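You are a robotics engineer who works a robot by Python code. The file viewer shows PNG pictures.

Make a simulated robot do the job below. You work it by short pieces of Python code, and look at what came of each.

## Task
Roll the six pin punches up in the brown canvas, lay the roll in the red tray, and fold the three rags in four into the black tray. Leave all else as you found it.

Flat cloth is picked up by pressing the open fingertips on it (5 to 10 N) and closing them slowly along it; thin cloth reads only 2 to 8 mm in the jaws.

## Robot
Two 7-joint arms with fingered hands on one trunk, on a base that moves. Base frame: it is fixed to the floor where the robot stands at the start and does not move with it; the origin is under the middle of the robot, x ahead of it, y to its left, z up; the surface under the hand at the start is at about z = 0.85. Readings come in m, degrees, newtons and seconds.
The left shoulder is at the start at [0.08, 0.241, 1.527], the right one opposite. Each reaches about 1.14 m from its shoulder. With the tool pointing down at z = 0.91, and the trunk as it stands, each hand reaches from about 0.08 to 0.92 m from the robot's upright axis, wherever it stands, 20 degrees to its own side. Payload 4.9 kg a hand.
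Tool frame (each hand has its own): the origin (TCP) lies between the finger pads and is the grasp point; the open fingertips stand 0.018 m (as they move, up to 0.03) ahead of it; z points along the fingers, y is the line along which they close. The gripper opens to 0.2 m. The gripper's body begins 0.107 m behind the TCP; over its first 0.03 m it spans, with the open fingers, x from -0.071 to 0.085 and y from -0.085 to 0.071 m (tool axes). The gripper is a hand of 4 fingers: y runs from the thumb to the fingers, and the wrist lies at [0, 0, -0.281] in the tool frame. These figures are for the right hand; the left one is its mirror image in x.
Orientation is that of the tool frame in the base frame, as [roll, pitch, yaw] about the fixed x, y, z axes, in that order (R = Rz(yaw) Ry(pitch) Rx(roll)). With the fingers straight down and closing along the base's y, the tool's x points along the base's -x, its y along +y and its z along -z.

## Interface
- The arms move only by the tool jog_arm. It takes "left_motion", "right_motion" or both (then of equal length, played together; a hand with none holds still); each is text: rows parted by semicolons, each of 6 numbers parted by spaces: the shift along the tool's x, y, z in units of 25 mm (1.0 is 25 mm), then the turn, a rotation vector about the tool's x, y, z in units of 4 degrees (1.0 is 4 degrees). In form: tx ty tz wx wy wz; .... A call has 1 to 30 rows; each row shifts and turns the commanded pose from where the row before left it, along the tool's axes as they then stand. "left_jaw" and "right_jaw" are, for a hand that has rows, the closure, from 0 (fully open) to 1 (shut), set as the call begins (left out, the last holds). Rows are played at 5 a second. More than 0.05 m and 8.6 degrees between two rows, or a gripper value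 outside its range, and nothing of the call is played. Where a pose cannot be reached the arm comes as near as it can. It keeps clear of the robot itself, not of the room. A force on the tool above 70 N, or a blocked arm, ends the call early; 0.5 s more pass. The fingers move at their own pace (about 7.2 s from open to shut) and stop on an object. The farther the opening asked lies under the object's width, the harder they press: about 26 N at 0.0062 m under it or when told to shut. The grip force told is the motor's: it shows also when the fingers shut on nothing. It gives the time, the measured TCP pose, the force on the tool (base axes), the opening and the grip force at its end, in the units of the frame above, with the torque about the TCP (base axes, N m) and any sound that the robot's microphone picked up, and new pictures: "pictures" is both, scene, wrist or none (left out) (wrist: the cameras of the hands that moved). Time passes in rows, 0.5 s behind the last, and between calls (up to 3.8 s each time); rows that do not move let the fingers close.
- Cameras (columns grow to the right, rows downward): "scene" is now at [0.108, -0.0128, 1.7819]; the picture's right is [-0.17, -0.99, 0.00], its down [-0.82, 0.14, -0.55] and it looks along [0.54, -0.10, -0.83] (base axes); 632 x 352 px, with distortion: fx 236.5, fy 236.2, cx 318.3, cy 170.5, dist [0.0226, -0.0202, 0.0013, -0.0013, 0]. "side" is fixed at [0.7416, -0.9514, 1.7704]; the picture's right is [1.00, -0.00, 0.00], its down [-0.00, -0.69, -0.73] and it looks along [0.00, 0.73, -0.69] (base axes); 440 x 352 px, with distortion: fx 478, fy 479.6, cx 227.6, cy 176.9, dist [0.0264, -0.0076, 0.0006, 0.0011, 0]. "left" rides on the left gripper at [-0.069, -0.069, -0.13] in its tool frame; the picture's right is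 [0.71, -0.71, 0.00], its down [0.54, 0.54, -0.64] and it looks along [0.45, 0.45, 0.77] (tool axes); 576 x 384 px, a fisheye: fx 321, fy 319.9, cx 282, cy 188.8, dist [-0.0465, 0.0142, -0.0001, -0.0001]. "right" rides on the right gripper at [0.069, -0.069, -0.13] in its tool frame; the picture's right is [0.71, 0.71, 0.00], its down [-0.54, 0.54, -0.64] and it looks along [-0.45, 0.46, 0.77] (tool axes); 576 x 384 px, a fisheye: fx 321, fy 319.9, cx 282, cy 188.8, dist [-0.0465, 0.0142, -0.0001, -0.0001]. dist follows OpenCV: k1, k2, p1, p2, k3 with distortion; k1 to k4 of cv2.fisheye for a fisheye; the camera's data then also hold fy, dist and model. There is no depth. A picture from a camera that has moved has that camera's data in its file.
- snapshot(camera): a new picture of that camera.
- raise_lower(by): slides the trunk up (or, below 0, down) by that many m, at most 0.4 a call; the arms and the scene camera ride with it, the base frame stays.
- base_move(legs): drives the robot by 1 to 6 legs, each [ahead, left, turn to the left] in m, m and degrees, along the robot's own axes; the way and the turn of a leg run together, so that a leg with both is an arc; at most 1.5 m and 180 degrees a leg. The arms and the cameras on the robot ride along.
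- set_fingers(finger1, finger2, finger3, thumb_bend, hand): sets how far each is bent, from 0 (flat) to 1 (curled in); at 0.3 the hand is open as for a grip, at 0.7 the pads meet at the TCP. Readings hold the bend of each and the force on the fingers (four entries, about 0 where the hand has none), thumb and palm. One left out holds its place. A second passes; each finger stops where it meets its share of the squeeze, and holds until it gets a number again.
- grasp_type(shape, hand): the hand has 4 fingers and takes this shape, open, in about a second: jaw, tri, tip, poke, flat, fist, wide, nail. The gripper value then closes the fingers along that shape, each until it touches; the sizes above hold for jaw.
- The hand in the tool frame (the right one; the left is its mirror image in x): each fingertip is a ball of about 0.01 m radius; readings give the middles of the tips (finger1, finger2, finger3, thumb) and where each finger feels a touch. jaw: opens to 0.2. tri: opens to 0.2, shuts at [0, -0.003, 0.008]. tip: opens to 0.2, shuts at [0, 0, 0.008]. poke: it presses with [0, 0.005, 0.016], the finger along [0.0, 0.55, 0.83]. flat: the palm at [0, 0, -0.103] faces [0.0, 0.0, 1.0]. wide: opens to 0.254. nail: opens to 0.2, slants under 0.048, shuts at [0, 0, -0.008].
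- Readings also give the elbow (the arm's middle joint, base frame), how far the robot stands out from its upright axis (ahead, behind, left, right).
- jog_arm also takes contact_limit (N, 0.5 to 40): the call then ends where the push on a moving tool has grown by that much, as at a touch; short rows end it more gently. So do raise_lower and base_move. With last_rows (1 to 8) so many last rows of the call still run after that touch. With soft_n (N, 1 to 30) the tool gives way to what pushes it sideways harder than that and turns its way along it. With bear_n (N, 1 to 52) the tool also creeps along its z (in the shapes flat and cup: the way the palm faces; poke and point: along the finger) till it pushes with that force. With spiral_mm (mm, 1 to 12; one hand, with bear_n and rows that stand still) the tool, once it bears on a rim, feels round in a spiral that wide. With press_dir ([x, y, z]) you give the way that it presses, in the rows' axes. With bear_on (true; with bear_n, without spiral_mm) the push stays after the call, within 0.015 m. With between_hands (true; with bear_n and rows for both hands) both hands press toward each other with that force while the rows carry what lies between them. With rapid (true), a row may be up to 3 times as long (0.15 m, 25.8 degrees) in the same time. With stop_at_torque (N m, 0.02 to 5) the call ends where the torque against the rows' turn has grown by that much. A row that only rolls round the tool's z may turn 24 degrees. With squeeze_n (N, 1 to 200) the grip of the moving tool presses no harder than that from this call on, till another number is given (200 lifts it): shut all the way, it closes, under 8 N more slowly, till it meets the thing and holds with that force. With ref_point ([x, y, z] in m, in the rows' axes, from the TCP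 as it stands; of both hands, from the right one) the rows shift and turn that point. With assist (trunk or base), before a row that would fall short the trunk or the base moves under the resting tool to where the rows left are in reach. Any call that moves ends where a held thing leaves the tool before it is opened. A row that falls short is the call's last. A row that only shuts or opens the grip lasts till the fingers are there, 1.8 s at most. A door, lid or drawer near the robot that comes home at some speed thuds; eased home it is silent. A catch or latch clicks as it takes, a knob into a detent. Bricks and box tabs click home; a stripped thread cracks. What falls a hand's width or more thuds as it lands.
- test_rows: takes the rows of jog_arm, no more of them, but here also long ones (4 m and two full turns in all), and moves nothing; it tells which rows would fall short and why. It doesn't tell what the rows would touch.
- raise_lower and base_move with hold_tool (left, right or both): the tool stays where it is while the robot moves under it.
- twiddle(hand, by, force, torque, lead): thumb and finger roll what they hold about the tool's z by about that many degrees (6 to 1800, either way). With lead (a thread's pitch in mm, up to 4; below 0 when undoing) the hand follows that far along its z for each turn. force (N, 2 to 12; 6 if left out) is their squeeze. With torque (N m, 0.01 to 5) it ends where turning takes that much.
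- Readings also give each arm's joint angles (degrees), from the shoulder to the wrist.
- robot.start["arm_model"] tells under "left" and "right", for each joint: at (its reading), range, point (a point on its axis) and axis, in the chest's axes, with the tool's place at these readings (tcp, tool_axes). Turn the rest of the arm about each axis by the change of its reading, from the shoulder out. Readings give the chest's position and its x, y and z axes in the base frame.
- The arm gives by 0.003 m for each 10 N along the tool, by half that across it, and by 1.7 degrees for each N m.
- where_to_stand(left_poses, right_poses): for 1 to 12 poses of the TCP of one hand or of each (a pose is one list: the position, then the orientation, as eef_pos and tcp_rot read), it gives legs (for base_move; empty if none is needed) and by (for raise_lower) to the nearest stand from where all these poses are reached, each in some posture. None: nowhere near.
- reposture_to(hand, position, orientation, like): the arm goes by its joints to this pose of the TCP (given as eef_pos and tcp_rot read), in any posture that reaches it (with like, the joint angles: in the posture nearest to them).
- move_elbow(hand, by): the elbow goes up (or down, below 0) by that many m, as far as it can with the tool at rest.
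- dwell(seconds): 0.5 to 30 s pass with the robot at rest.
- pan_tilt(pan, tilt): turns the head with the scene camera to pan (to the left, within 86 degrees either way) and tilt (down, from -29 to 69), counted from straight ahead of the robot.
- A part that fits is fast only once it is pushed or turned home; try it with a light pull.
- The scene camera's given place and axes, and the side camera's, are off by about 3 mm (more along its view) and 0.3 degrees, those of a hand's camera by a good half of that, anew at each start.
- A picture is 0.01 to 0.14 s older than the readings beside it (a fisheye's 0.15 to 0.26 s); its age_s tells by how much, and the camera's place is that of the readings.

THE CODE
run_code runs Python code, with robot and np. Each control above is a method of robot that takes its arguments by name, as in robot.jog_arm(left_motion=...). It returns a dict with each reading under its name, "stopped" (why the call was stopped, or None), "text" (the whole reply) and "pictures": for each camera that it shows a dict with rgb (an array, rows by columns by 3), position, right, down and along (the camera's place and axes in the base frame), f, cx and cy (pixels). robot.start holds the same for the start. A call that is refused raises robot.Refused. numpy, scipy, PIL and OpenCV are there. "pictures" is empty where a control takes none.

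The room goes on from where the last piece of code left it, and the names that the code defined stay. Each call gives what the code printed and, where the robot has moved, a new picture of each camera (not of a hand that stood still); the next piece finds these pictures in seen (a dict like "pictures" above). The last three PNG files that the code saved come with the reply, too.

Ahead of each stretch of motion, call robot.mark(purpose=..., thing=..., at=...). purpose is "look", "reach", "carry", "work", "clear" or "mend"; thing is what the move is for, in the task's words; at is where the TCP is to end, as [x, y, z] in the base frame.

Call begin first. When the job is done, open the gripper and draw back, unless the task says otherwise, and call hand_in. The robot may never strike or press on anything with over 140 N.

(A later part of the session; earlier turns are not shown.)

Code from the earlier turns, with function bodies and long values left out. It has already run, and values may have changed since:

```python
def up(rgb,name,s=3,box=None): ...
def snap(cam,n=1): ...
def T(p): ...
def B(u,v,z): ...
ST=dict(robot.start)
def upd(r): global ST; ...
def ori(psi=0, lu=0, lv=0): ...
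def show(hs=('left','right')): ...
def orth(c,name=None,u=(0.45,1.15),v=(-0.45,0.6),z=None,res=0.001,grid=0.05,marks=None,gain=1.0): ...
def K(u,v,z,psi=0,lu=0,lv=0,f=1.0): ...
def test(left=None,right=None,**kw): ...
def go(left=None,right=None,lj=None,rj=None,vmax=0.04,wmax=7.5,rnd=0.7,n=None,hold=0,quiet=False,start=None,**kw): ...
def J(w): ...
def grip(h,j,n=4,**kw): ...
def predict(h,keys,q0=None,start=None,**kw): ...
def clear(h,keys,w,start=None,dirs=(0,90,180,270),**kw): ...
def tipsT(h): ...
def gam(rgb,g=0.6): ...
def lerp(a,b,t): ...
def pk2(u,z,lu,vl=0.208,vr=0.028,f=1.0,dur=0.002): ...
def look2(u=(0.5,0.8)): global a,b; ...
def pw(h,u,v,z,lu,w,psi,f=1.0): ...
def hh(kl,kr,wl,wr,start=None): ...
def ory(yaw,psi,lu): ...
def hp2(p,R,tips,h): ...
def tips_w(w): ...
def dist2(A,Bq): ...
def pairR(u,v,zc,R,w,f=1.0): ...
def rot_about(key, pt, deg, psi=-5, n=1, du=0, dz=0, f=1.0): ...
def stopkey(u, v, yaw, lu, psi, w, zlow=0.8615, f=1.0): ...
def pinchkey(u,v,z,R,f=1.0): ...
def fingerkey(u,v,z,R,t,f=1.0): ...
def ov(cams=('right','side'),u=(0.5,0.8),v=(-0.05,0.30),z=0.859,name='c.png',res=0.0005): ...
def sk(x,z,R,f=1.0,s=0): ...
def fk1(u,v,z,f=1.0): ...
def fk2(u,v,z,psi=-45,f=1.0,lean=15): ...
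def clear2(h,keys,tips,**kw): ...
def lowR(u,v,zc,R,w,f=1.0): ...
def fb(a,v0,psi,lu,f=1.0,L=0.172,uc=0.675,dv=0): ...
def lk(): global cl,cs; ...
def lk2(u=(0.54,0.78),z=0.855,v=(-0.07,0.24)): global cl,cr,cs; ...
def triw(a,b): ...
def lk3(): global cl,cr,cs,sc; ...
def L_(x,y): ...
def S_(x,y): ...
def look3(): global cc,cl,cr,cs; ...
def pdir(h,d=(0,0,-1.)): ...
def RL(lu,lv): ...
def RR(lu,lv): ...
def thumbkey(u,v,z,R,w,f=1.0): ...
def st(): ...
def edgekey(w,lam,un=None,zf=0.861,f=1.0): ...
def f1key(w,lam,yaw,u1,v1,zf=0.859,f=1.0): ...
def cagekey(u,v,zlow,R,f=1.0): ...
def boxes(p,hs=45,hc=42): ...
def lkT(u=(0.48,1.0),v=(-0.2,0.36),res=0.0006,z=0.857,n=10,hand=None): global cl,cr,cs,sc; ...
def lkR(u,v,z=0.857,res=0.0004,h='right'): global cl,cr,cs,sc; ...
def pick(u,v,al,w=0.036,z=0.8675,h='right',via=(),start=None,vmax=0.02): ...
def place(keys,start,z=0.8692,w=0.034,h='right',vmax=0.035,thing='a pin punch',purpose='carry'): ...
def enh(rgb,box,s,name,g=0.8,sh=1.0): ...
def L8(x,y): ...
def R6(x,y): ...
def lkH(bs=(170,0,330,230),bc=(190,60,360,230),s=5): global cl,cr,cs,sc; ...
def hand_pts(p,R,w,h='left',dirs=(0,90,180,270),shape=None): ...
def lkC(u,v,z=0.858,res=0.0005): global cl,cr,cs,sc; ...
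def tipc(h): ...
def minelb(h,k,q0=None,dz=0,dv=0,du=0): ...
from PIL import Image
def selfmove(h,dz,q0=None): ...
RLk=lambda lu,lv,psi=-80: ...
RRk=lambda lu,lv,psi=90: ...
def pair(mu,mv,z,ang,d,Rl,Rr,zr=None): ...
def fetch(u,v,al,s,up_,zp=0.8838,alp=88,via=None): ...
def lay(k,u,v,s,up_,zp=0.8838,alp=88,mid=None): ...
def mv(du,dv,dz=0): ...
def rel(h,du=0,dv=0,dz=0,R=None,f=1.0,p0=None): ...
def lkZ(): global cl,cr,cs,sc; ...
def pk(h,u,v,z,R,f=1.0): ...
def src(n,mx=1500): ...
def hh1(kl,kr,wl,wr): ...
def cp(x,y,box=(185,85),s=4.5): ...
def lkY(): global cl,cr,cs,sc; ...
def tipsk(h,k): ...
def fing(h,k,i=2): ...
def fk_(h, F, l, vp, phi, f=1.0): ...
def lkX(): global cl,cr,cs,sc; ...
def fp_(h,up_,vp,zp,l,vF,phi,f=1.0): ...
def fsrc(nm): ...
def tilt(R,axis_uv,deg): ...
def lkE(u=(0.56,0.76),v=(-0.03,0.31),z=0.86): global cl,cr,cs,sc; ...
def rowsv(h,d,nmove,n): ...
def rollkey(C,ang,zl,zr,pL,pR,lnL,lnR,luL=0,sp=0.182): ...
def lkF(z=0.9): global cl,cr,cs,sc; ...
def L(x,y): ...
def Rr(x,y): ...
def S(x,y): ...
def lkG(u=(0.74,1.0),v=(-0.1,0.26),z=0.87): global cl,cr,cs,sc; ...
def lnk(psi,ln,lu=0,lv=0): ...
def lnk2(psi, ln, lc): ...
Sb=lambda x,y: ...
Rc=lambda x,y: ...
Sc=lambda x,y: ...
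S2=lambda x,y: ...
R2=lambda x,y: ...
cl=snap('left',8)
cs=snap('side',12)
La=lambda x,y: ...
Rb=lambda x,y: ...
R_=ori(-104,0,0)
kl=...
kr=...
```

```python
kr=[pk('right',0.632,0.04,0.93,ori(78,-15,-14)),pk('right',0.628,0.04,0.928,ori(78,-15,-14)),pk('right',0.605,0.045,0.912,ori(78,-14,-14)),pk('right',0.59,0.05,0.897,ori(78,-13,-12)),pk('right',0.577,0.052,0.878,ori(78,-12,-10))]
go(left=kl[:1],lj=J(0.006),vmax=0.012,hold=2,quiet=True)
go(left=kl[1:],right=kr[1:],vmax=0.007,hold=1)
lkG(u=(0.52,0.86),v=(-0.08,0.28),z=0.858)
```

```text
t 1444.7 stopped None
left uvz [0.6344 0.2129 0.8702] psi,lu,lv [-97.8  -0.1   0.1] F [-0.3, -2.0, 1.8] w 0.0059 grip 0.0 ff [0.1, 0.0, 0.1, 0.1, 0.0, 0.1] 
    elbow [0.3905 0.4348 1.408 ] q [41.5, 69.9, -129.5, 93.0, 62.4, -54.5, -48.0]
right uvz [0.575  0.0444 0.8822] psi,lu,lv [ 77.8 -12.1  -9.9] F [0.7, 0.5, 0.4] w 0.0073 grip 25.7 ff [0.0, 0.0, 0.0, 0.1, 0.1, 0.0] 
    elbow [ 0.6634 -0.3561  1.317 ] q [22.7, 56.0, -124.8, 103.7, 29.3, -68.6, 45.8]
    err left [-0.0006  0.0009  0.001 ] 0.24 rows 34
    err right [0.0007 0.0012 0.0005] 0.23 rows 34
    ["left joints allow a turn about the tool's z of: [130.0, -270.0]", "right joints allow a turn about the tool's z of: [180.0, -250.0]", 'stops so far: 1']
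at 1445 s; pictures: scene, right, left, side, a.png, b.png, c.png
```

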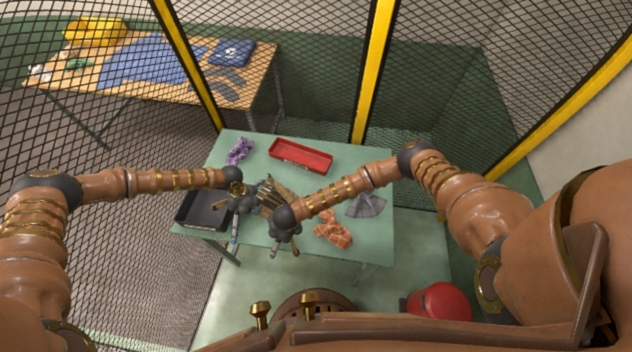

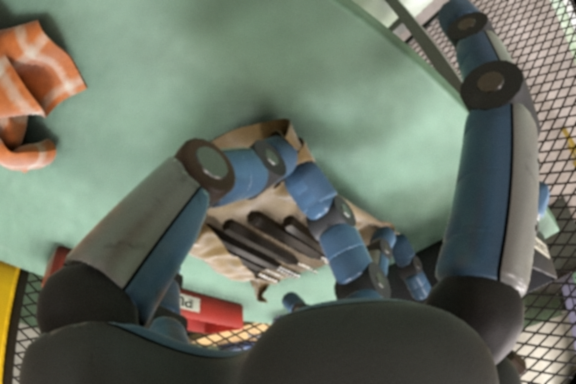

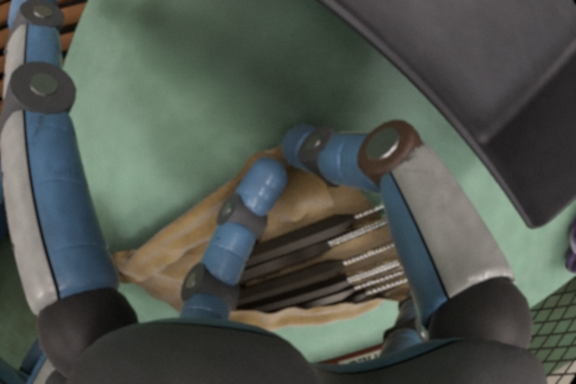

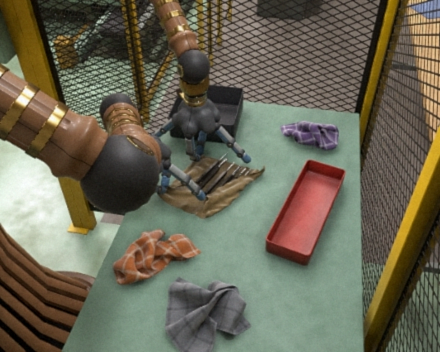

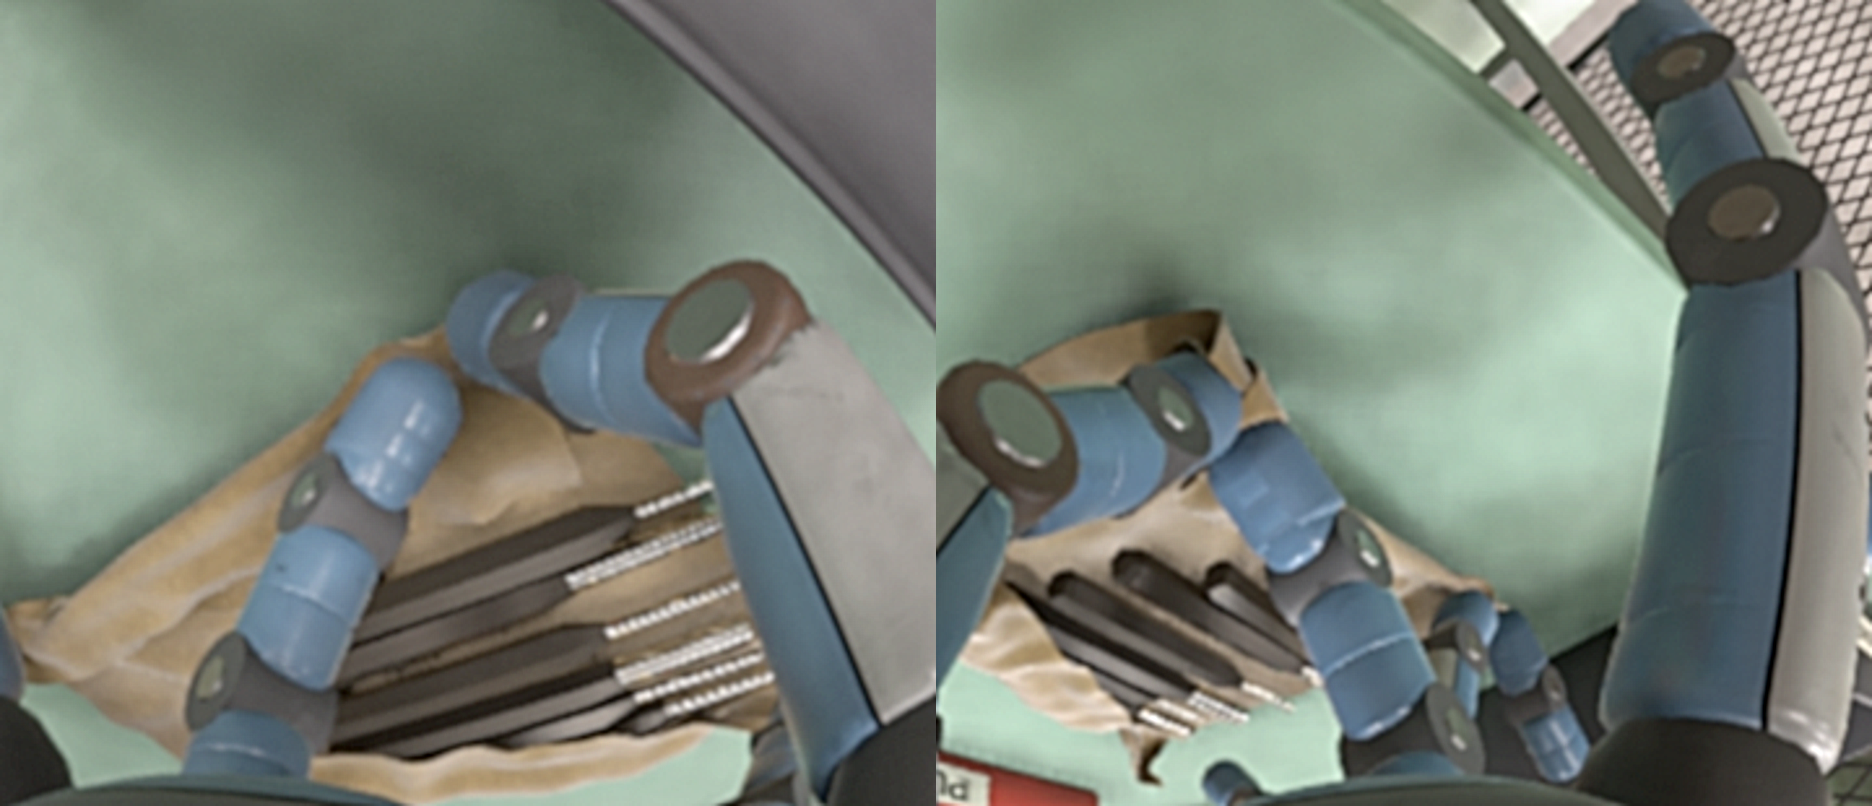

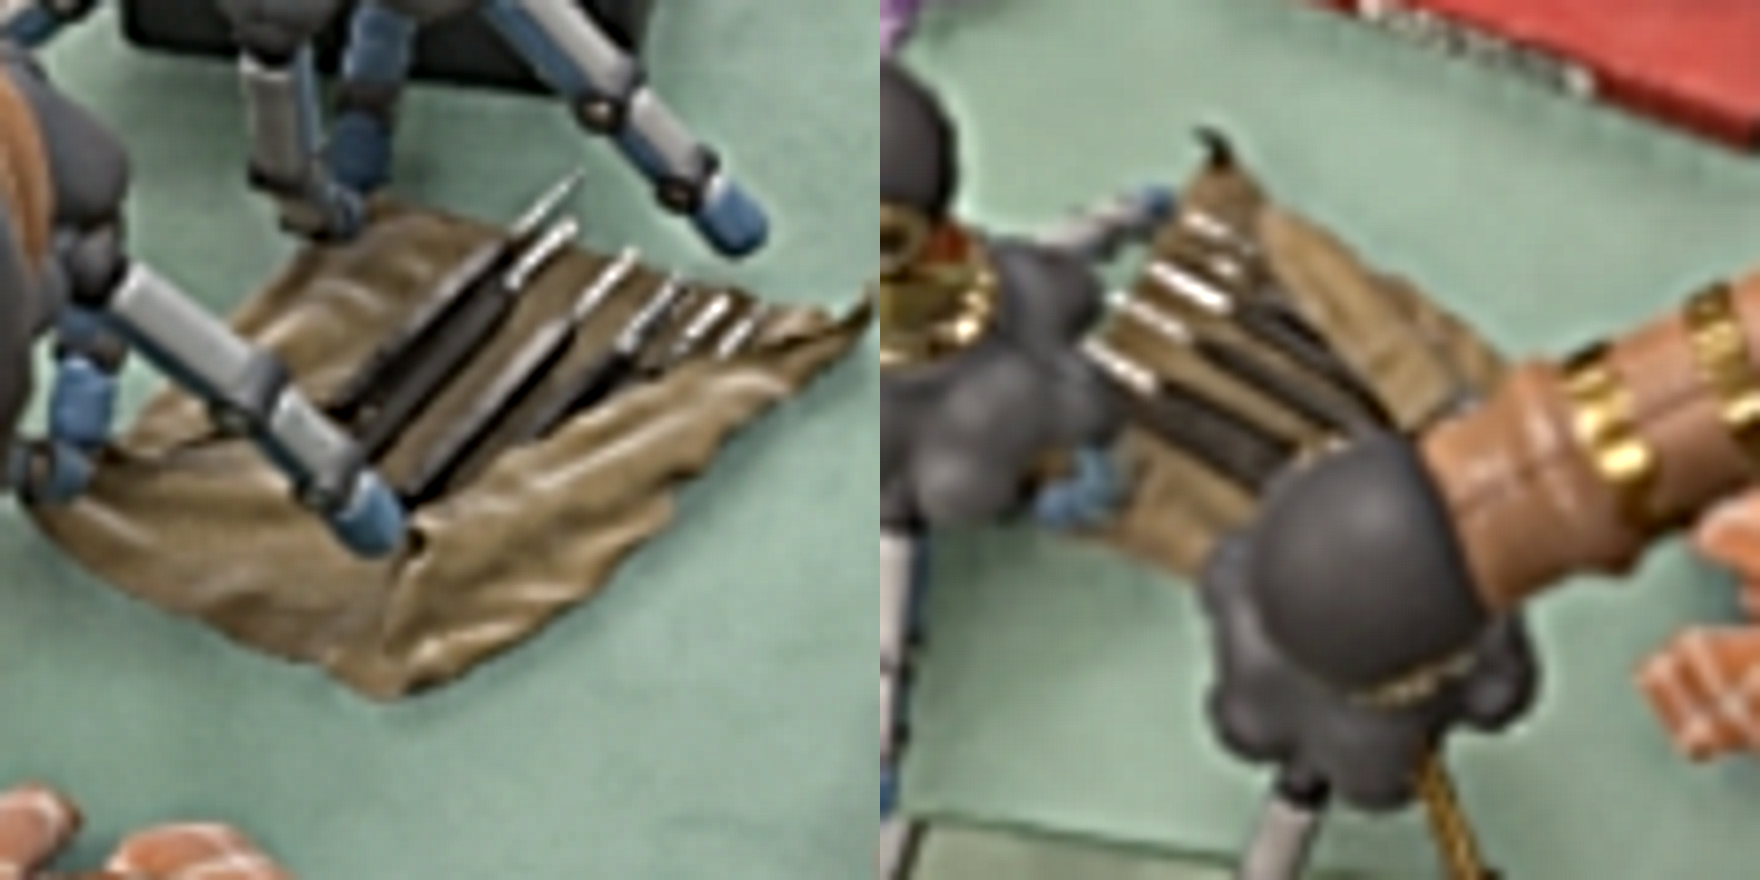

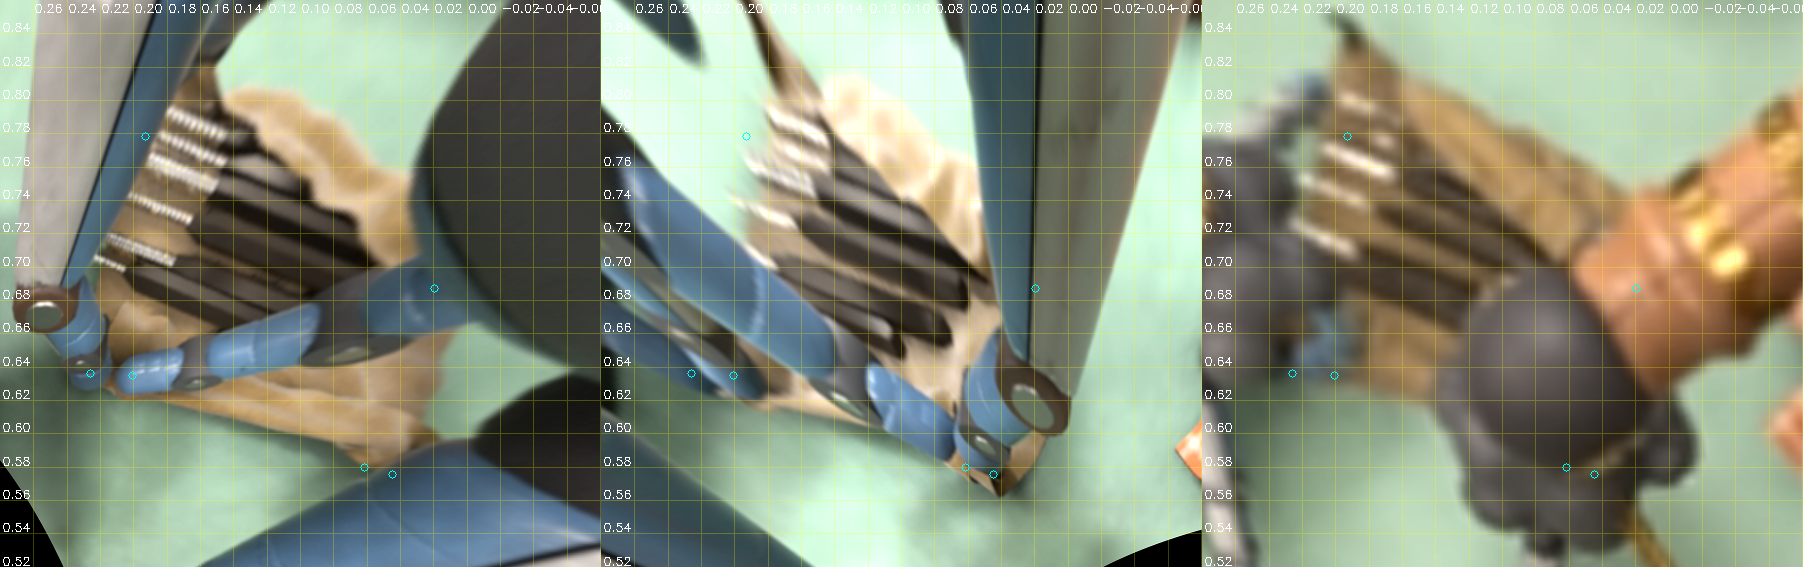

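```python
kl=[K(0.632,0.208,0.91,-97,0,-2),K(0.68,0.205,0.955,-70,0,0),K(0.745,0.24,0.955,-24,2,4)]
kr=[pk('right',0.577,0.052,0.878,ori(70,-12,-10)),pk('right',0.577,0.052,0.878,ori(58,-10,-8)),pk('right',0.577,0.052,0.878,ori(50,-9,-4))]
hh(kl,kr,0.004,0);clear('left',kl,0.004);predict('left',kl);print(np.round([T(kr[-1][0]+kr[-1][1].apply(x)) for x in ST['right_fingertips']],3))
robot.mark(purpose='mend',thing='pin punches',at=[float(x) for x in kl[-1][0]])
go(left=kl,right=kr,vmax=0.015,hold=1)
cl=snap('left',8);cr=snap('right',8);cs=snap('side',12);sc=snap('scene',12)
up(gam(cl['rgb'],0.7),'a.png',3)
Image.fromarray(np.hstack([orth(c_,None,u=(0.54,0.86),v=(-0.04,0.29),z=0.858,res=0.00052,gain=1.4,grid=0.02) for c_ in (cl,cr,cs)])).save('c.png')
```

```text
hand-hand mm [52. 53. 66. 84. 67. 53. 38. 26. 23. 31. 47. 64. 72.]
left clearance mm black,red,table,lfence,bfence [  7.4 140.2  13.6 180.6 298.6] at rows [ 0  3  0 12  7]
left pred elbow v range 0.4186 0.4426 end [0.4096 0.4186 1.4011] q [  39.   67. -109.   80.   74.  -68.    5.] maxerr 0.0
[[ 0.484  0.121  0.868]
 [ 0.583  0.058  0.88 ]
 [ 0.66  -0.029  0.885]
 [ 0.571  0.046  0.876]]
t 1448.9 stopped None
left uvz [0.7457 0.2392 0.9534] psi,lu,lv [-24.2   2.1   3.8] F [-0.3, -1.6, 0.8] w 0.0066 grip 0.1 ff [0.0, 0.1, 0.1, 0.1, 0.1, 0.0] 
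    elbow [0.4066 0.4195 1.399 ] q [39.4, 67.2, -109.2, 80.9, 73.3, -68.7, 5.6]
right uvz [0.5708 0.0453 0.8822] psi,lu,lv [50.  -8.8 -4.2] F [0.7, 1.9, -3.2] w 0.0073 grip 26.0 ff [0.0, 0.0, 0.1, 0.0, 0.1, 0.0] 
    elbow [ 0.6281 -0.3635  1.274 ] q [25.0, 48.4, -116.6, 100.9, 32.9, -77.3, 61.4]
    err left [ 0.0007 -0.0008 -0.0016] 0.34 rows 16
    err right [-0.0001 -0.0002 -0.0001] 0.31 rows 16
    ["left joints allow a turn about the tool's z of: [180.0, -190.0]", "right joints allow a turn about the tool's z of: [160.0, -270.0]", 'stops so far: 1']
at 1449 s; pictures: scene, right, left, side, a.png, c.png
```

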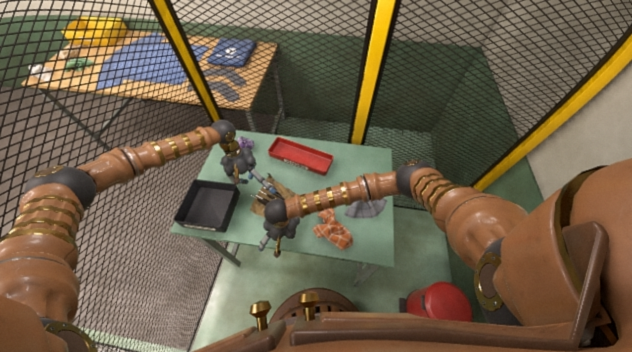

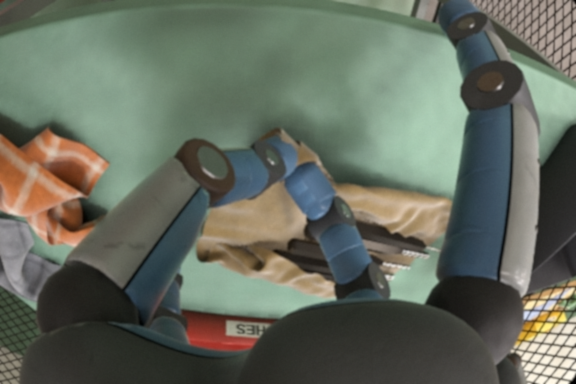

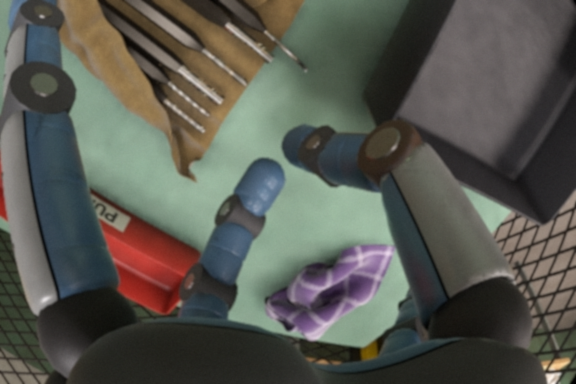

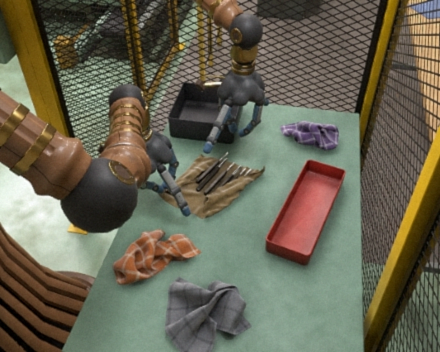

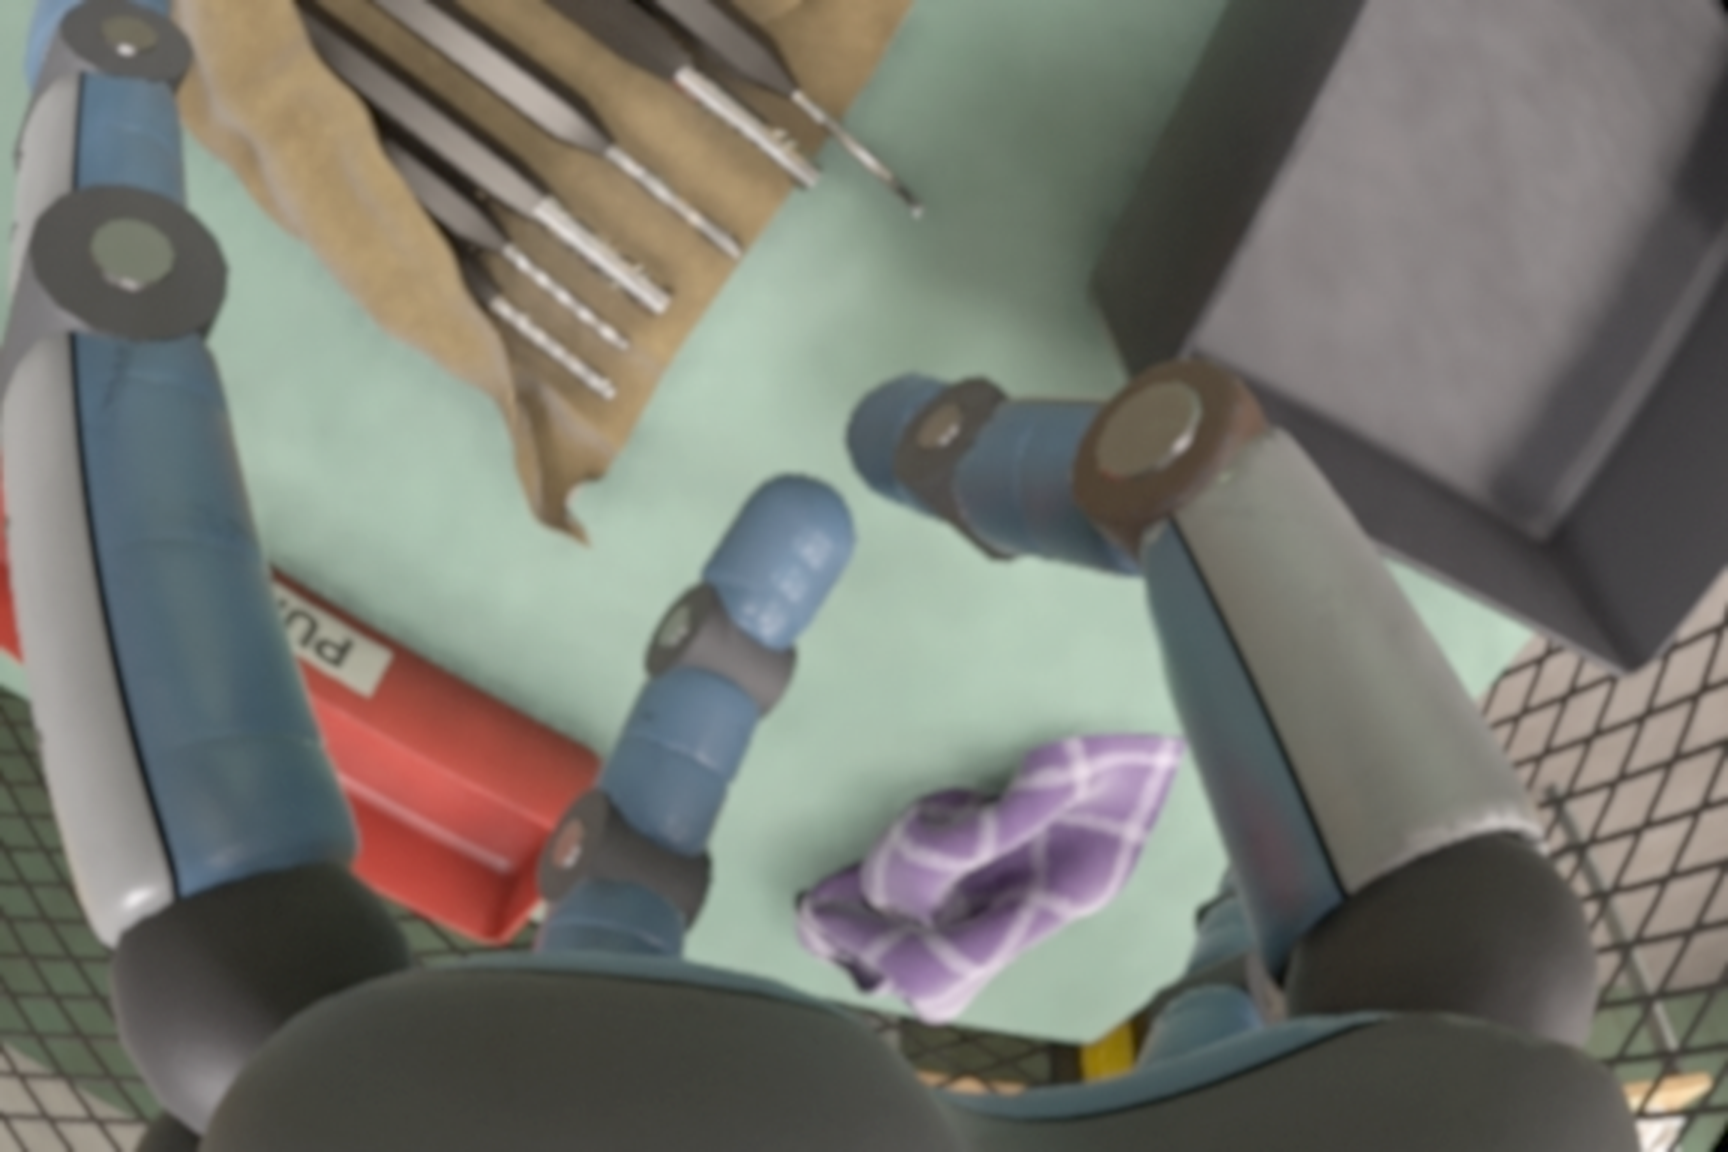

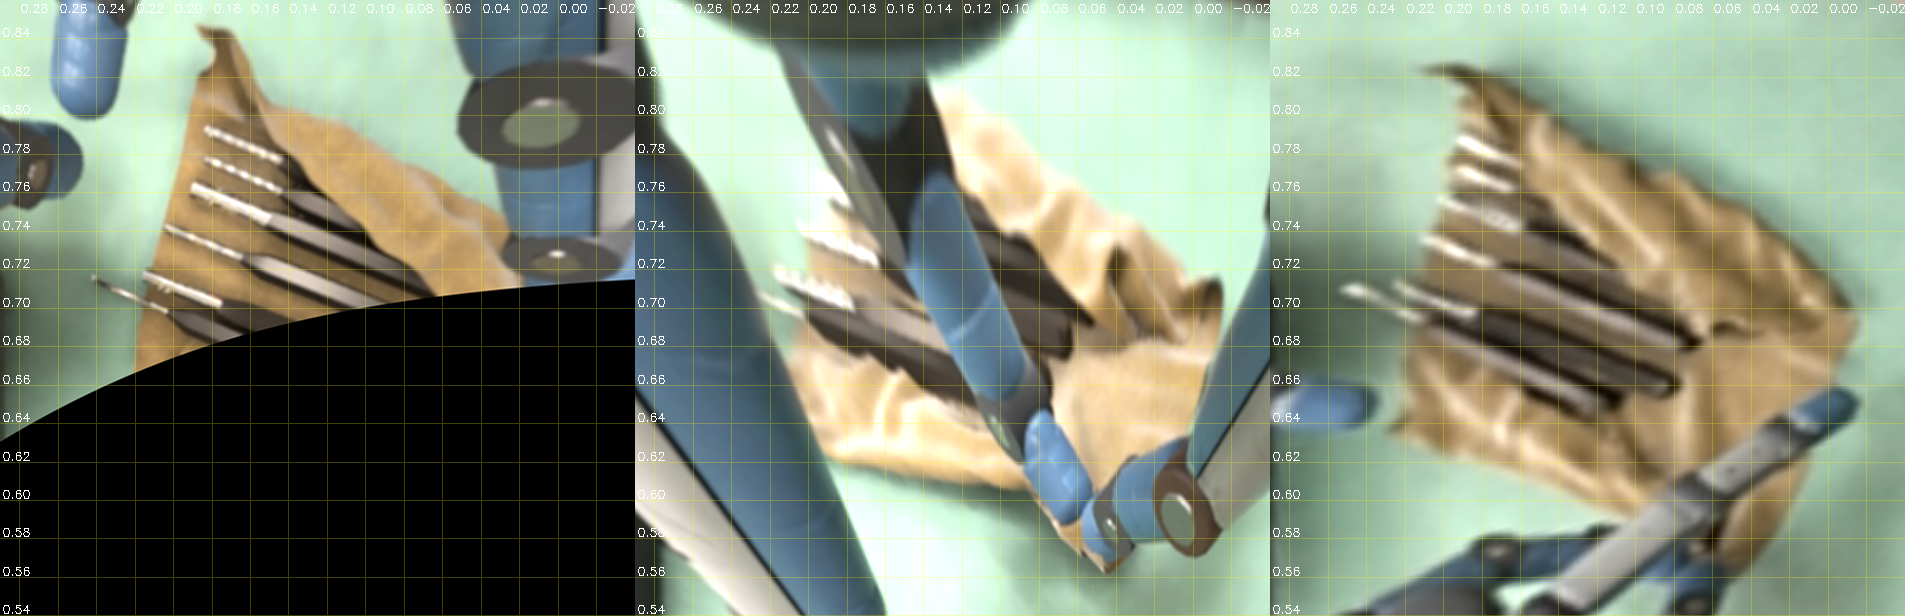

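```python
dd=np.array([0.375,0.927]);n2=np.array([0.927,-0.375])
def ballkey(which,al,ac,z,R,f=1.0):
    t=np.array(ST['left_fingertips'])[3 if which=='near' else 1];p=al*dd+ac*n2
    return (B(p[0],p[1],z)-R.apply(t),R,f)
Ra=ori(-10,0.7,4);Rb_=ori(-22,1.5,3.7);zb=0.8643
s1=[ballkey('near',0.512,0.574,0.90,Ra),ballkey('near',0.509,0.574,zb,Ra,0.3)]
s1b=[ballkey('near',0.443,0.5705,zb,Ra)]
clear('left',s1+s1b,0.0066);hh(s1+s1b,None,0.0066,0)
s2=[ballkey('near',0.462,0.578,0.870,Rb_),ballkey('near',0.486,0.585,0.868,Rb_,0.5),ballkey('near',0.483,0.585,zb,Rb_,0.3),ballkey('near',0.444,0.585,zb,Rb_)]
clear('left',s2,0.0066,start={'left':s1b[-1][:2]});hh(s2,None,0.0066,0,start={'left':s1b[-1][:2]})
print(np.round([T(s1b[-1][0]+s1b[-1][1].apply(x)) for x in ST['left_fingertips']],3))
```

```text
left clearance mm black,red,table,lfence,bfence [ -7.4 144.1  -4.5 153.7 311. ] at rows [8 5 8 3 0]
hand-hand mm [74. 80. 88. 92. 93. 92. 82. 56. 43.]
left clearance mm black,red,table,lfence,bfence [-1.000e-01  1.364e+02 -4.300e+00  2.030e+02  3.246e+02] at rows [0 3 5 3 3]
hand-hand mm [48. 56. 58. 62. 57. 53.]
[[0.683 0.052 0.896]
 [0.721 0.192 0.865]
 [0.734 0.339 0.876]
 [0.695 0.197 0.864]]
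at 1449 s; pictures: none, as the robot has not moved
```

```python
Ra=ori(-12,0.8,4)
s1=[ballkey('near',0.511,0.574,0.90,Ra),ballkey('near',0.508,0.574,zb,Ra,0.4)]
s1b=[ballkey('near',0.478,0.572,zb,ori(-18,1.2,3.8)),ballkey('near',0.443,0.570,zb,ori(-23,1.5,3.7))]
clear('left',s1+s1b,0.013)
robot.mark(purpose='mend',thing='pin punches',at=[float(x) for x in s1b[-1][0]])
go(left=s1,vmax=0.014,hold=1,quiet=True)
go(left=s1b,vmax=0.007)
s2=[ballkey('near',0.465,0.575,0.868,Rb_),ballkey('near',0.486,0.585,zb+0.001,Rb_,0.6)]
go(left=s2,vmax=0.01,quiet=True)
def lkP():
    global cl,cr,cs
    cl=snap('left',8);cs=snap('side',12)
    Image.fromarray(np.hstack([orth(c_,None,u=(0.60,0.85),v=(0.0,0.28),z=0.858,res=0.00034,gain=1.4,grid=0.02,marks=tipsT('left')) for c_ in (cl,cs)])).save('c.png')
lkP()
```

```text
left clearance mm black,red,table,lfence,bfence [  9.2 142.5   3.3 156.9 311.3] at rows [3 4 7 3 0]
t 1454.4 stopped None
left uvz [0.7069 0.1921 0.8734] psi,lu,lv [-22.8   1.5   3.8] F [1.5, -1.9, 0.2] w 0.0066 grip 0.0 ff [0.1, 0.0, 0.0, 0.0, 0.2, 0.0] 
    elbow [0.3946 0.3959 1.351 ] q [38.9, 60.5, -113.8, 80.6, 65.9, -63.6, 11.8]
    err left [ 0.0001 -0.0001  0.0006] 0.23 rows 12
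    ["left joints allow a turn about the tool's z of: [190.0, -190.0]", 'stops so far: 1']
at 1456 s; pictures: scene, left, side, c.png
```

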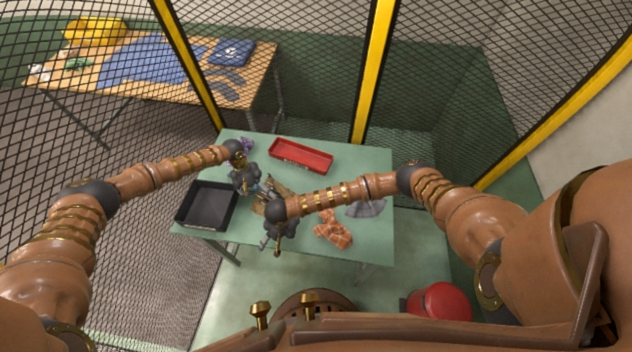

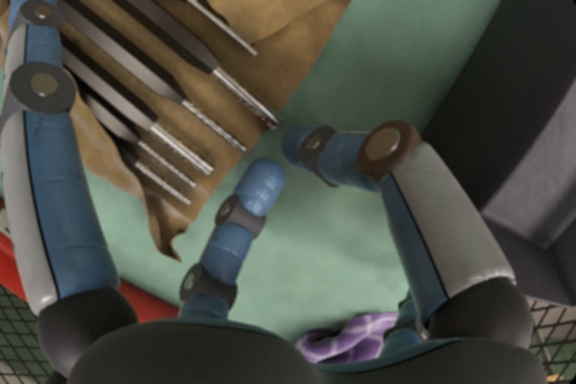

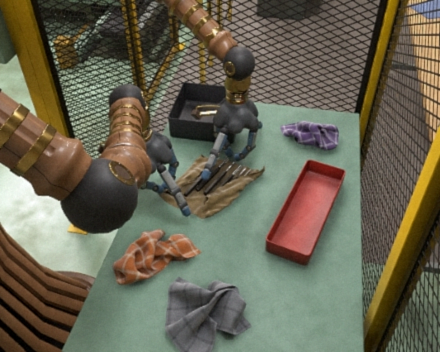

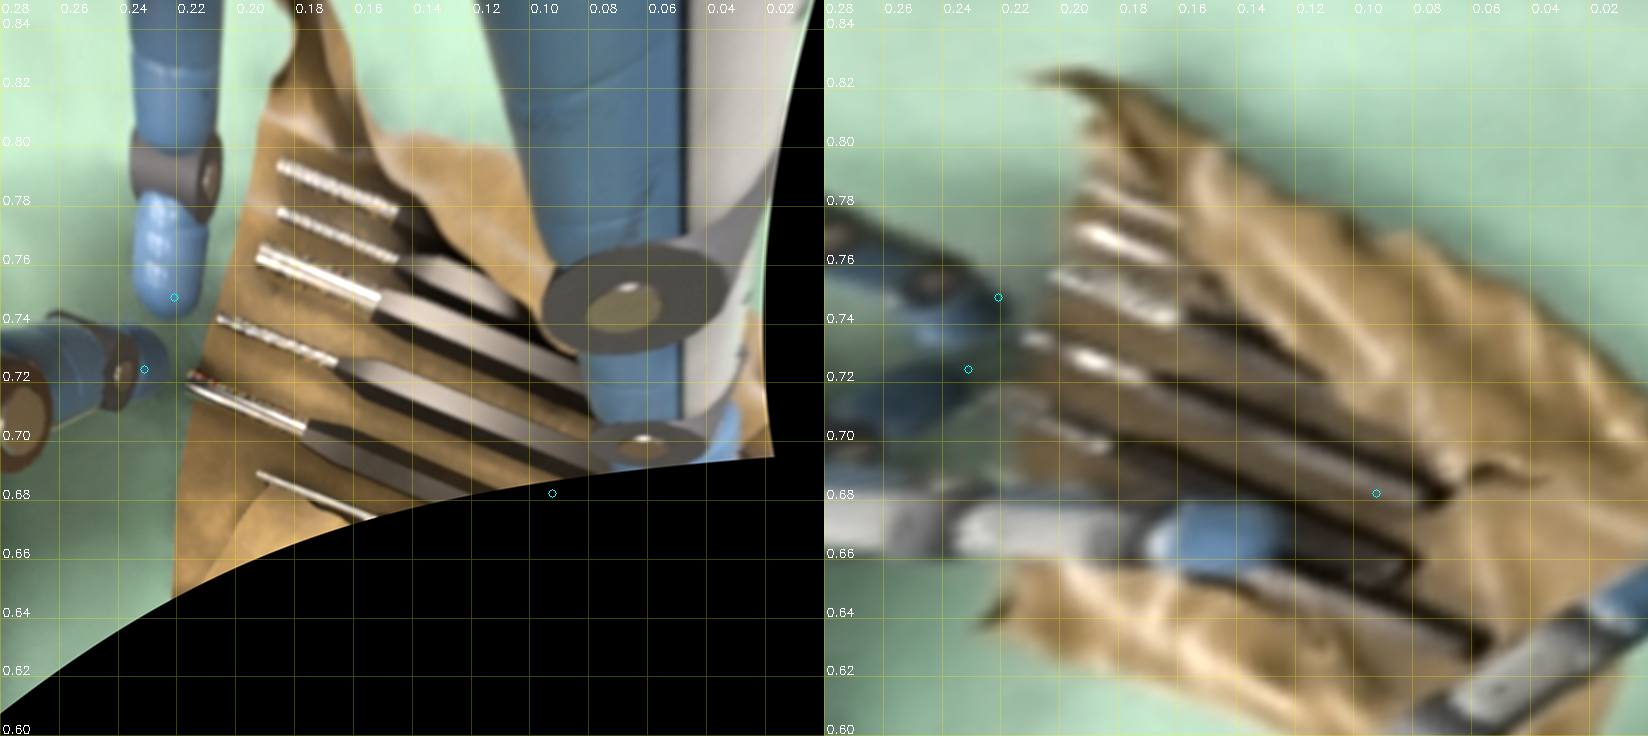

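```python
go(left=[ballkey('near',0.482,0.5852,zb,Rb_,0.4),ballkey('near',0.445,0.5852,zb,Rb_)],vmax=0.007,quiet=True)
go(left=[ballkey('near',0.470,0.590,0.868,Rb_),ballkey('near',0.488,0.615,0.868,Rb_),ballkey('near',0.482,0.6375,zb,Rb_,0.5)],vmax=0.012,hold=1,quiet=True)
go(left=[ballkey('near',0.447,0.6375,zb,Rb_)],vmax=0.007,quiet=True)
go(left=[ballkey('far',0.472,0.661,0.867,Rb_),ballkey('far',0.479,0.652,zb,Rb_,0.5)],vmax=0.012,hold=1,quiet=True)
lkP();show(('left',))
```

```text
t 1464.3 stopped None
left uvz [0.7719 0.2055 0.8724] psi,lu,lv [-22.3   1.5   3.8] F [-0.2, -0.7, 0.5] w 0.0066 grip 0.0 ff [0.0, 0.0, 0.0, 0.0, 0.1, 0.0] 
    elbow [0.4367 0.3599 1.355 ] q [30.7, 60.6, -108.4, 66.8, 71.9, -62.9, 4.0]
at 1464 s; pictures: scene, left, side, c.png
```

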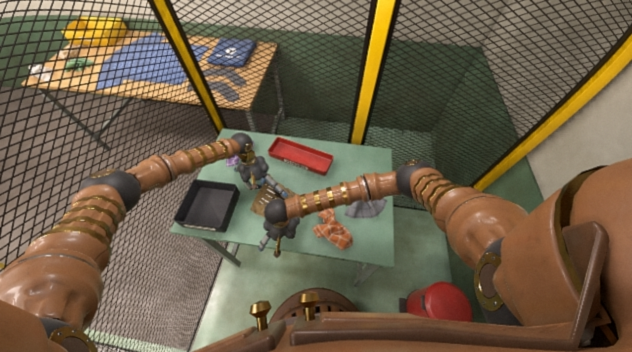

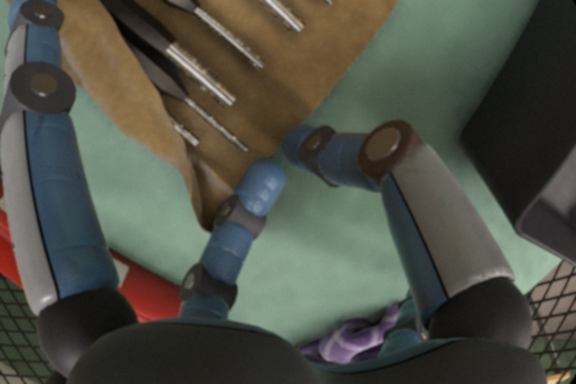

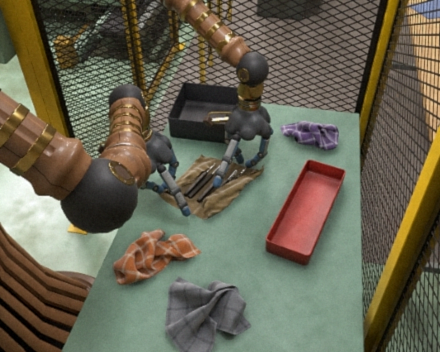

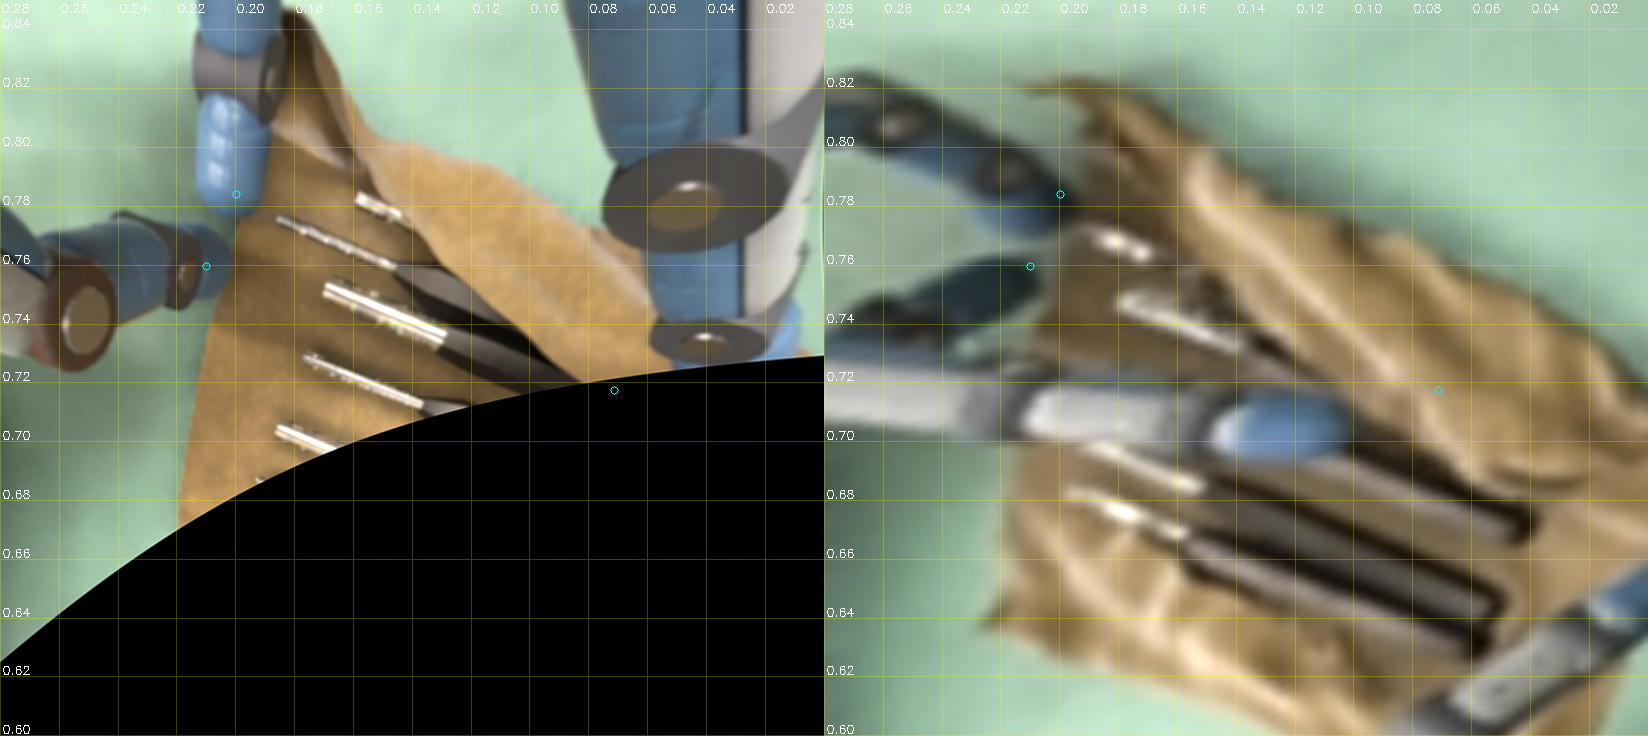

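```python
go(left=[ballkey('far',0.473,0.650,zb,Rb_),ballkey('far',0.448,0.650,zb,Rb_)],vmax=0.007,quiet=True)
kl=[ballkey('far',0.458,0.652,0.885,Rb_),K(0.785,0.16,0.95,-60,0,2),K(0.775,0.125,0.96,-105,0,2)]
hh(kl,None,0.05,0);clear('left',kl,0.05);predict('left',kl)
robot.mark(purpose='reach',thing='brown canvas',at=[float(x) for x in kl[-1][0]])
go(left=kl,lj=J(0.05),vmax=0.016,hold=1)
cl=snap('left',8);cr=snap('right',8);cs=snap('side',16);sc=snap('scene',12)
Image.fromarray(np.hstack([enh(cl['rgb'],(40,20,380,300),3,None,0.7,1.2),enh(cr['rgb'],(170,100,450,380),3,None,0.8,1.2)])).save('a.png')
enh(cs['rgb'],(150,145,275,230),12,'b.png',0.8,1.2)
Image.fromarray(np.hstack([orth(c_,None,u=(0.54,0.86),v=(-0.06,0.27),z=0.854,res=0.00052,gain=1.4,grid=0.02) for c_ in (cl,cr,cs)])).save('c.png')
```

```text
hand-hand mm [70. 73. 72. 60. 50. 43. 36. 31. 30. 34. 42. 52. 62. 66.]
left clearance mm black,red,table,lfence,bfence [ 62.6  63.   12.  239.  194.7] at rows [1 8 0 0 9]
left pred elbow v range 0.3598 0.3681 end [0.4834 0.3618 1.4292] q [  26.   72. -114.   80.   76.  -63.  -62.] maxerr 0.0
t 1469.7 stopped None
left uvz [0.7761 0.1245 0.961 ] psi,lu,lv [-105.1    0.4    1.9] F [-0.4, -1.2, -0.3] w 0.0515 grip 0.0 ff [0.0, 0.0, 0.0, 0.1, 0.0, 0.0] 
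    elbow [0.4819 0.363  1.429 ] q [26.2, 71.7, -113.5, 81.5, 75.2, -63.9, -61.1]
    err left [ 0.0011 -0.0005  0.001 ] 0.43 rows 16
    ["left joints allow a turn about the tool's z of: [110.0, -260.0]", 'stops so far: 1']
at 1470 s; pictures: scene, left, side, a.png, b.png, c.png
```

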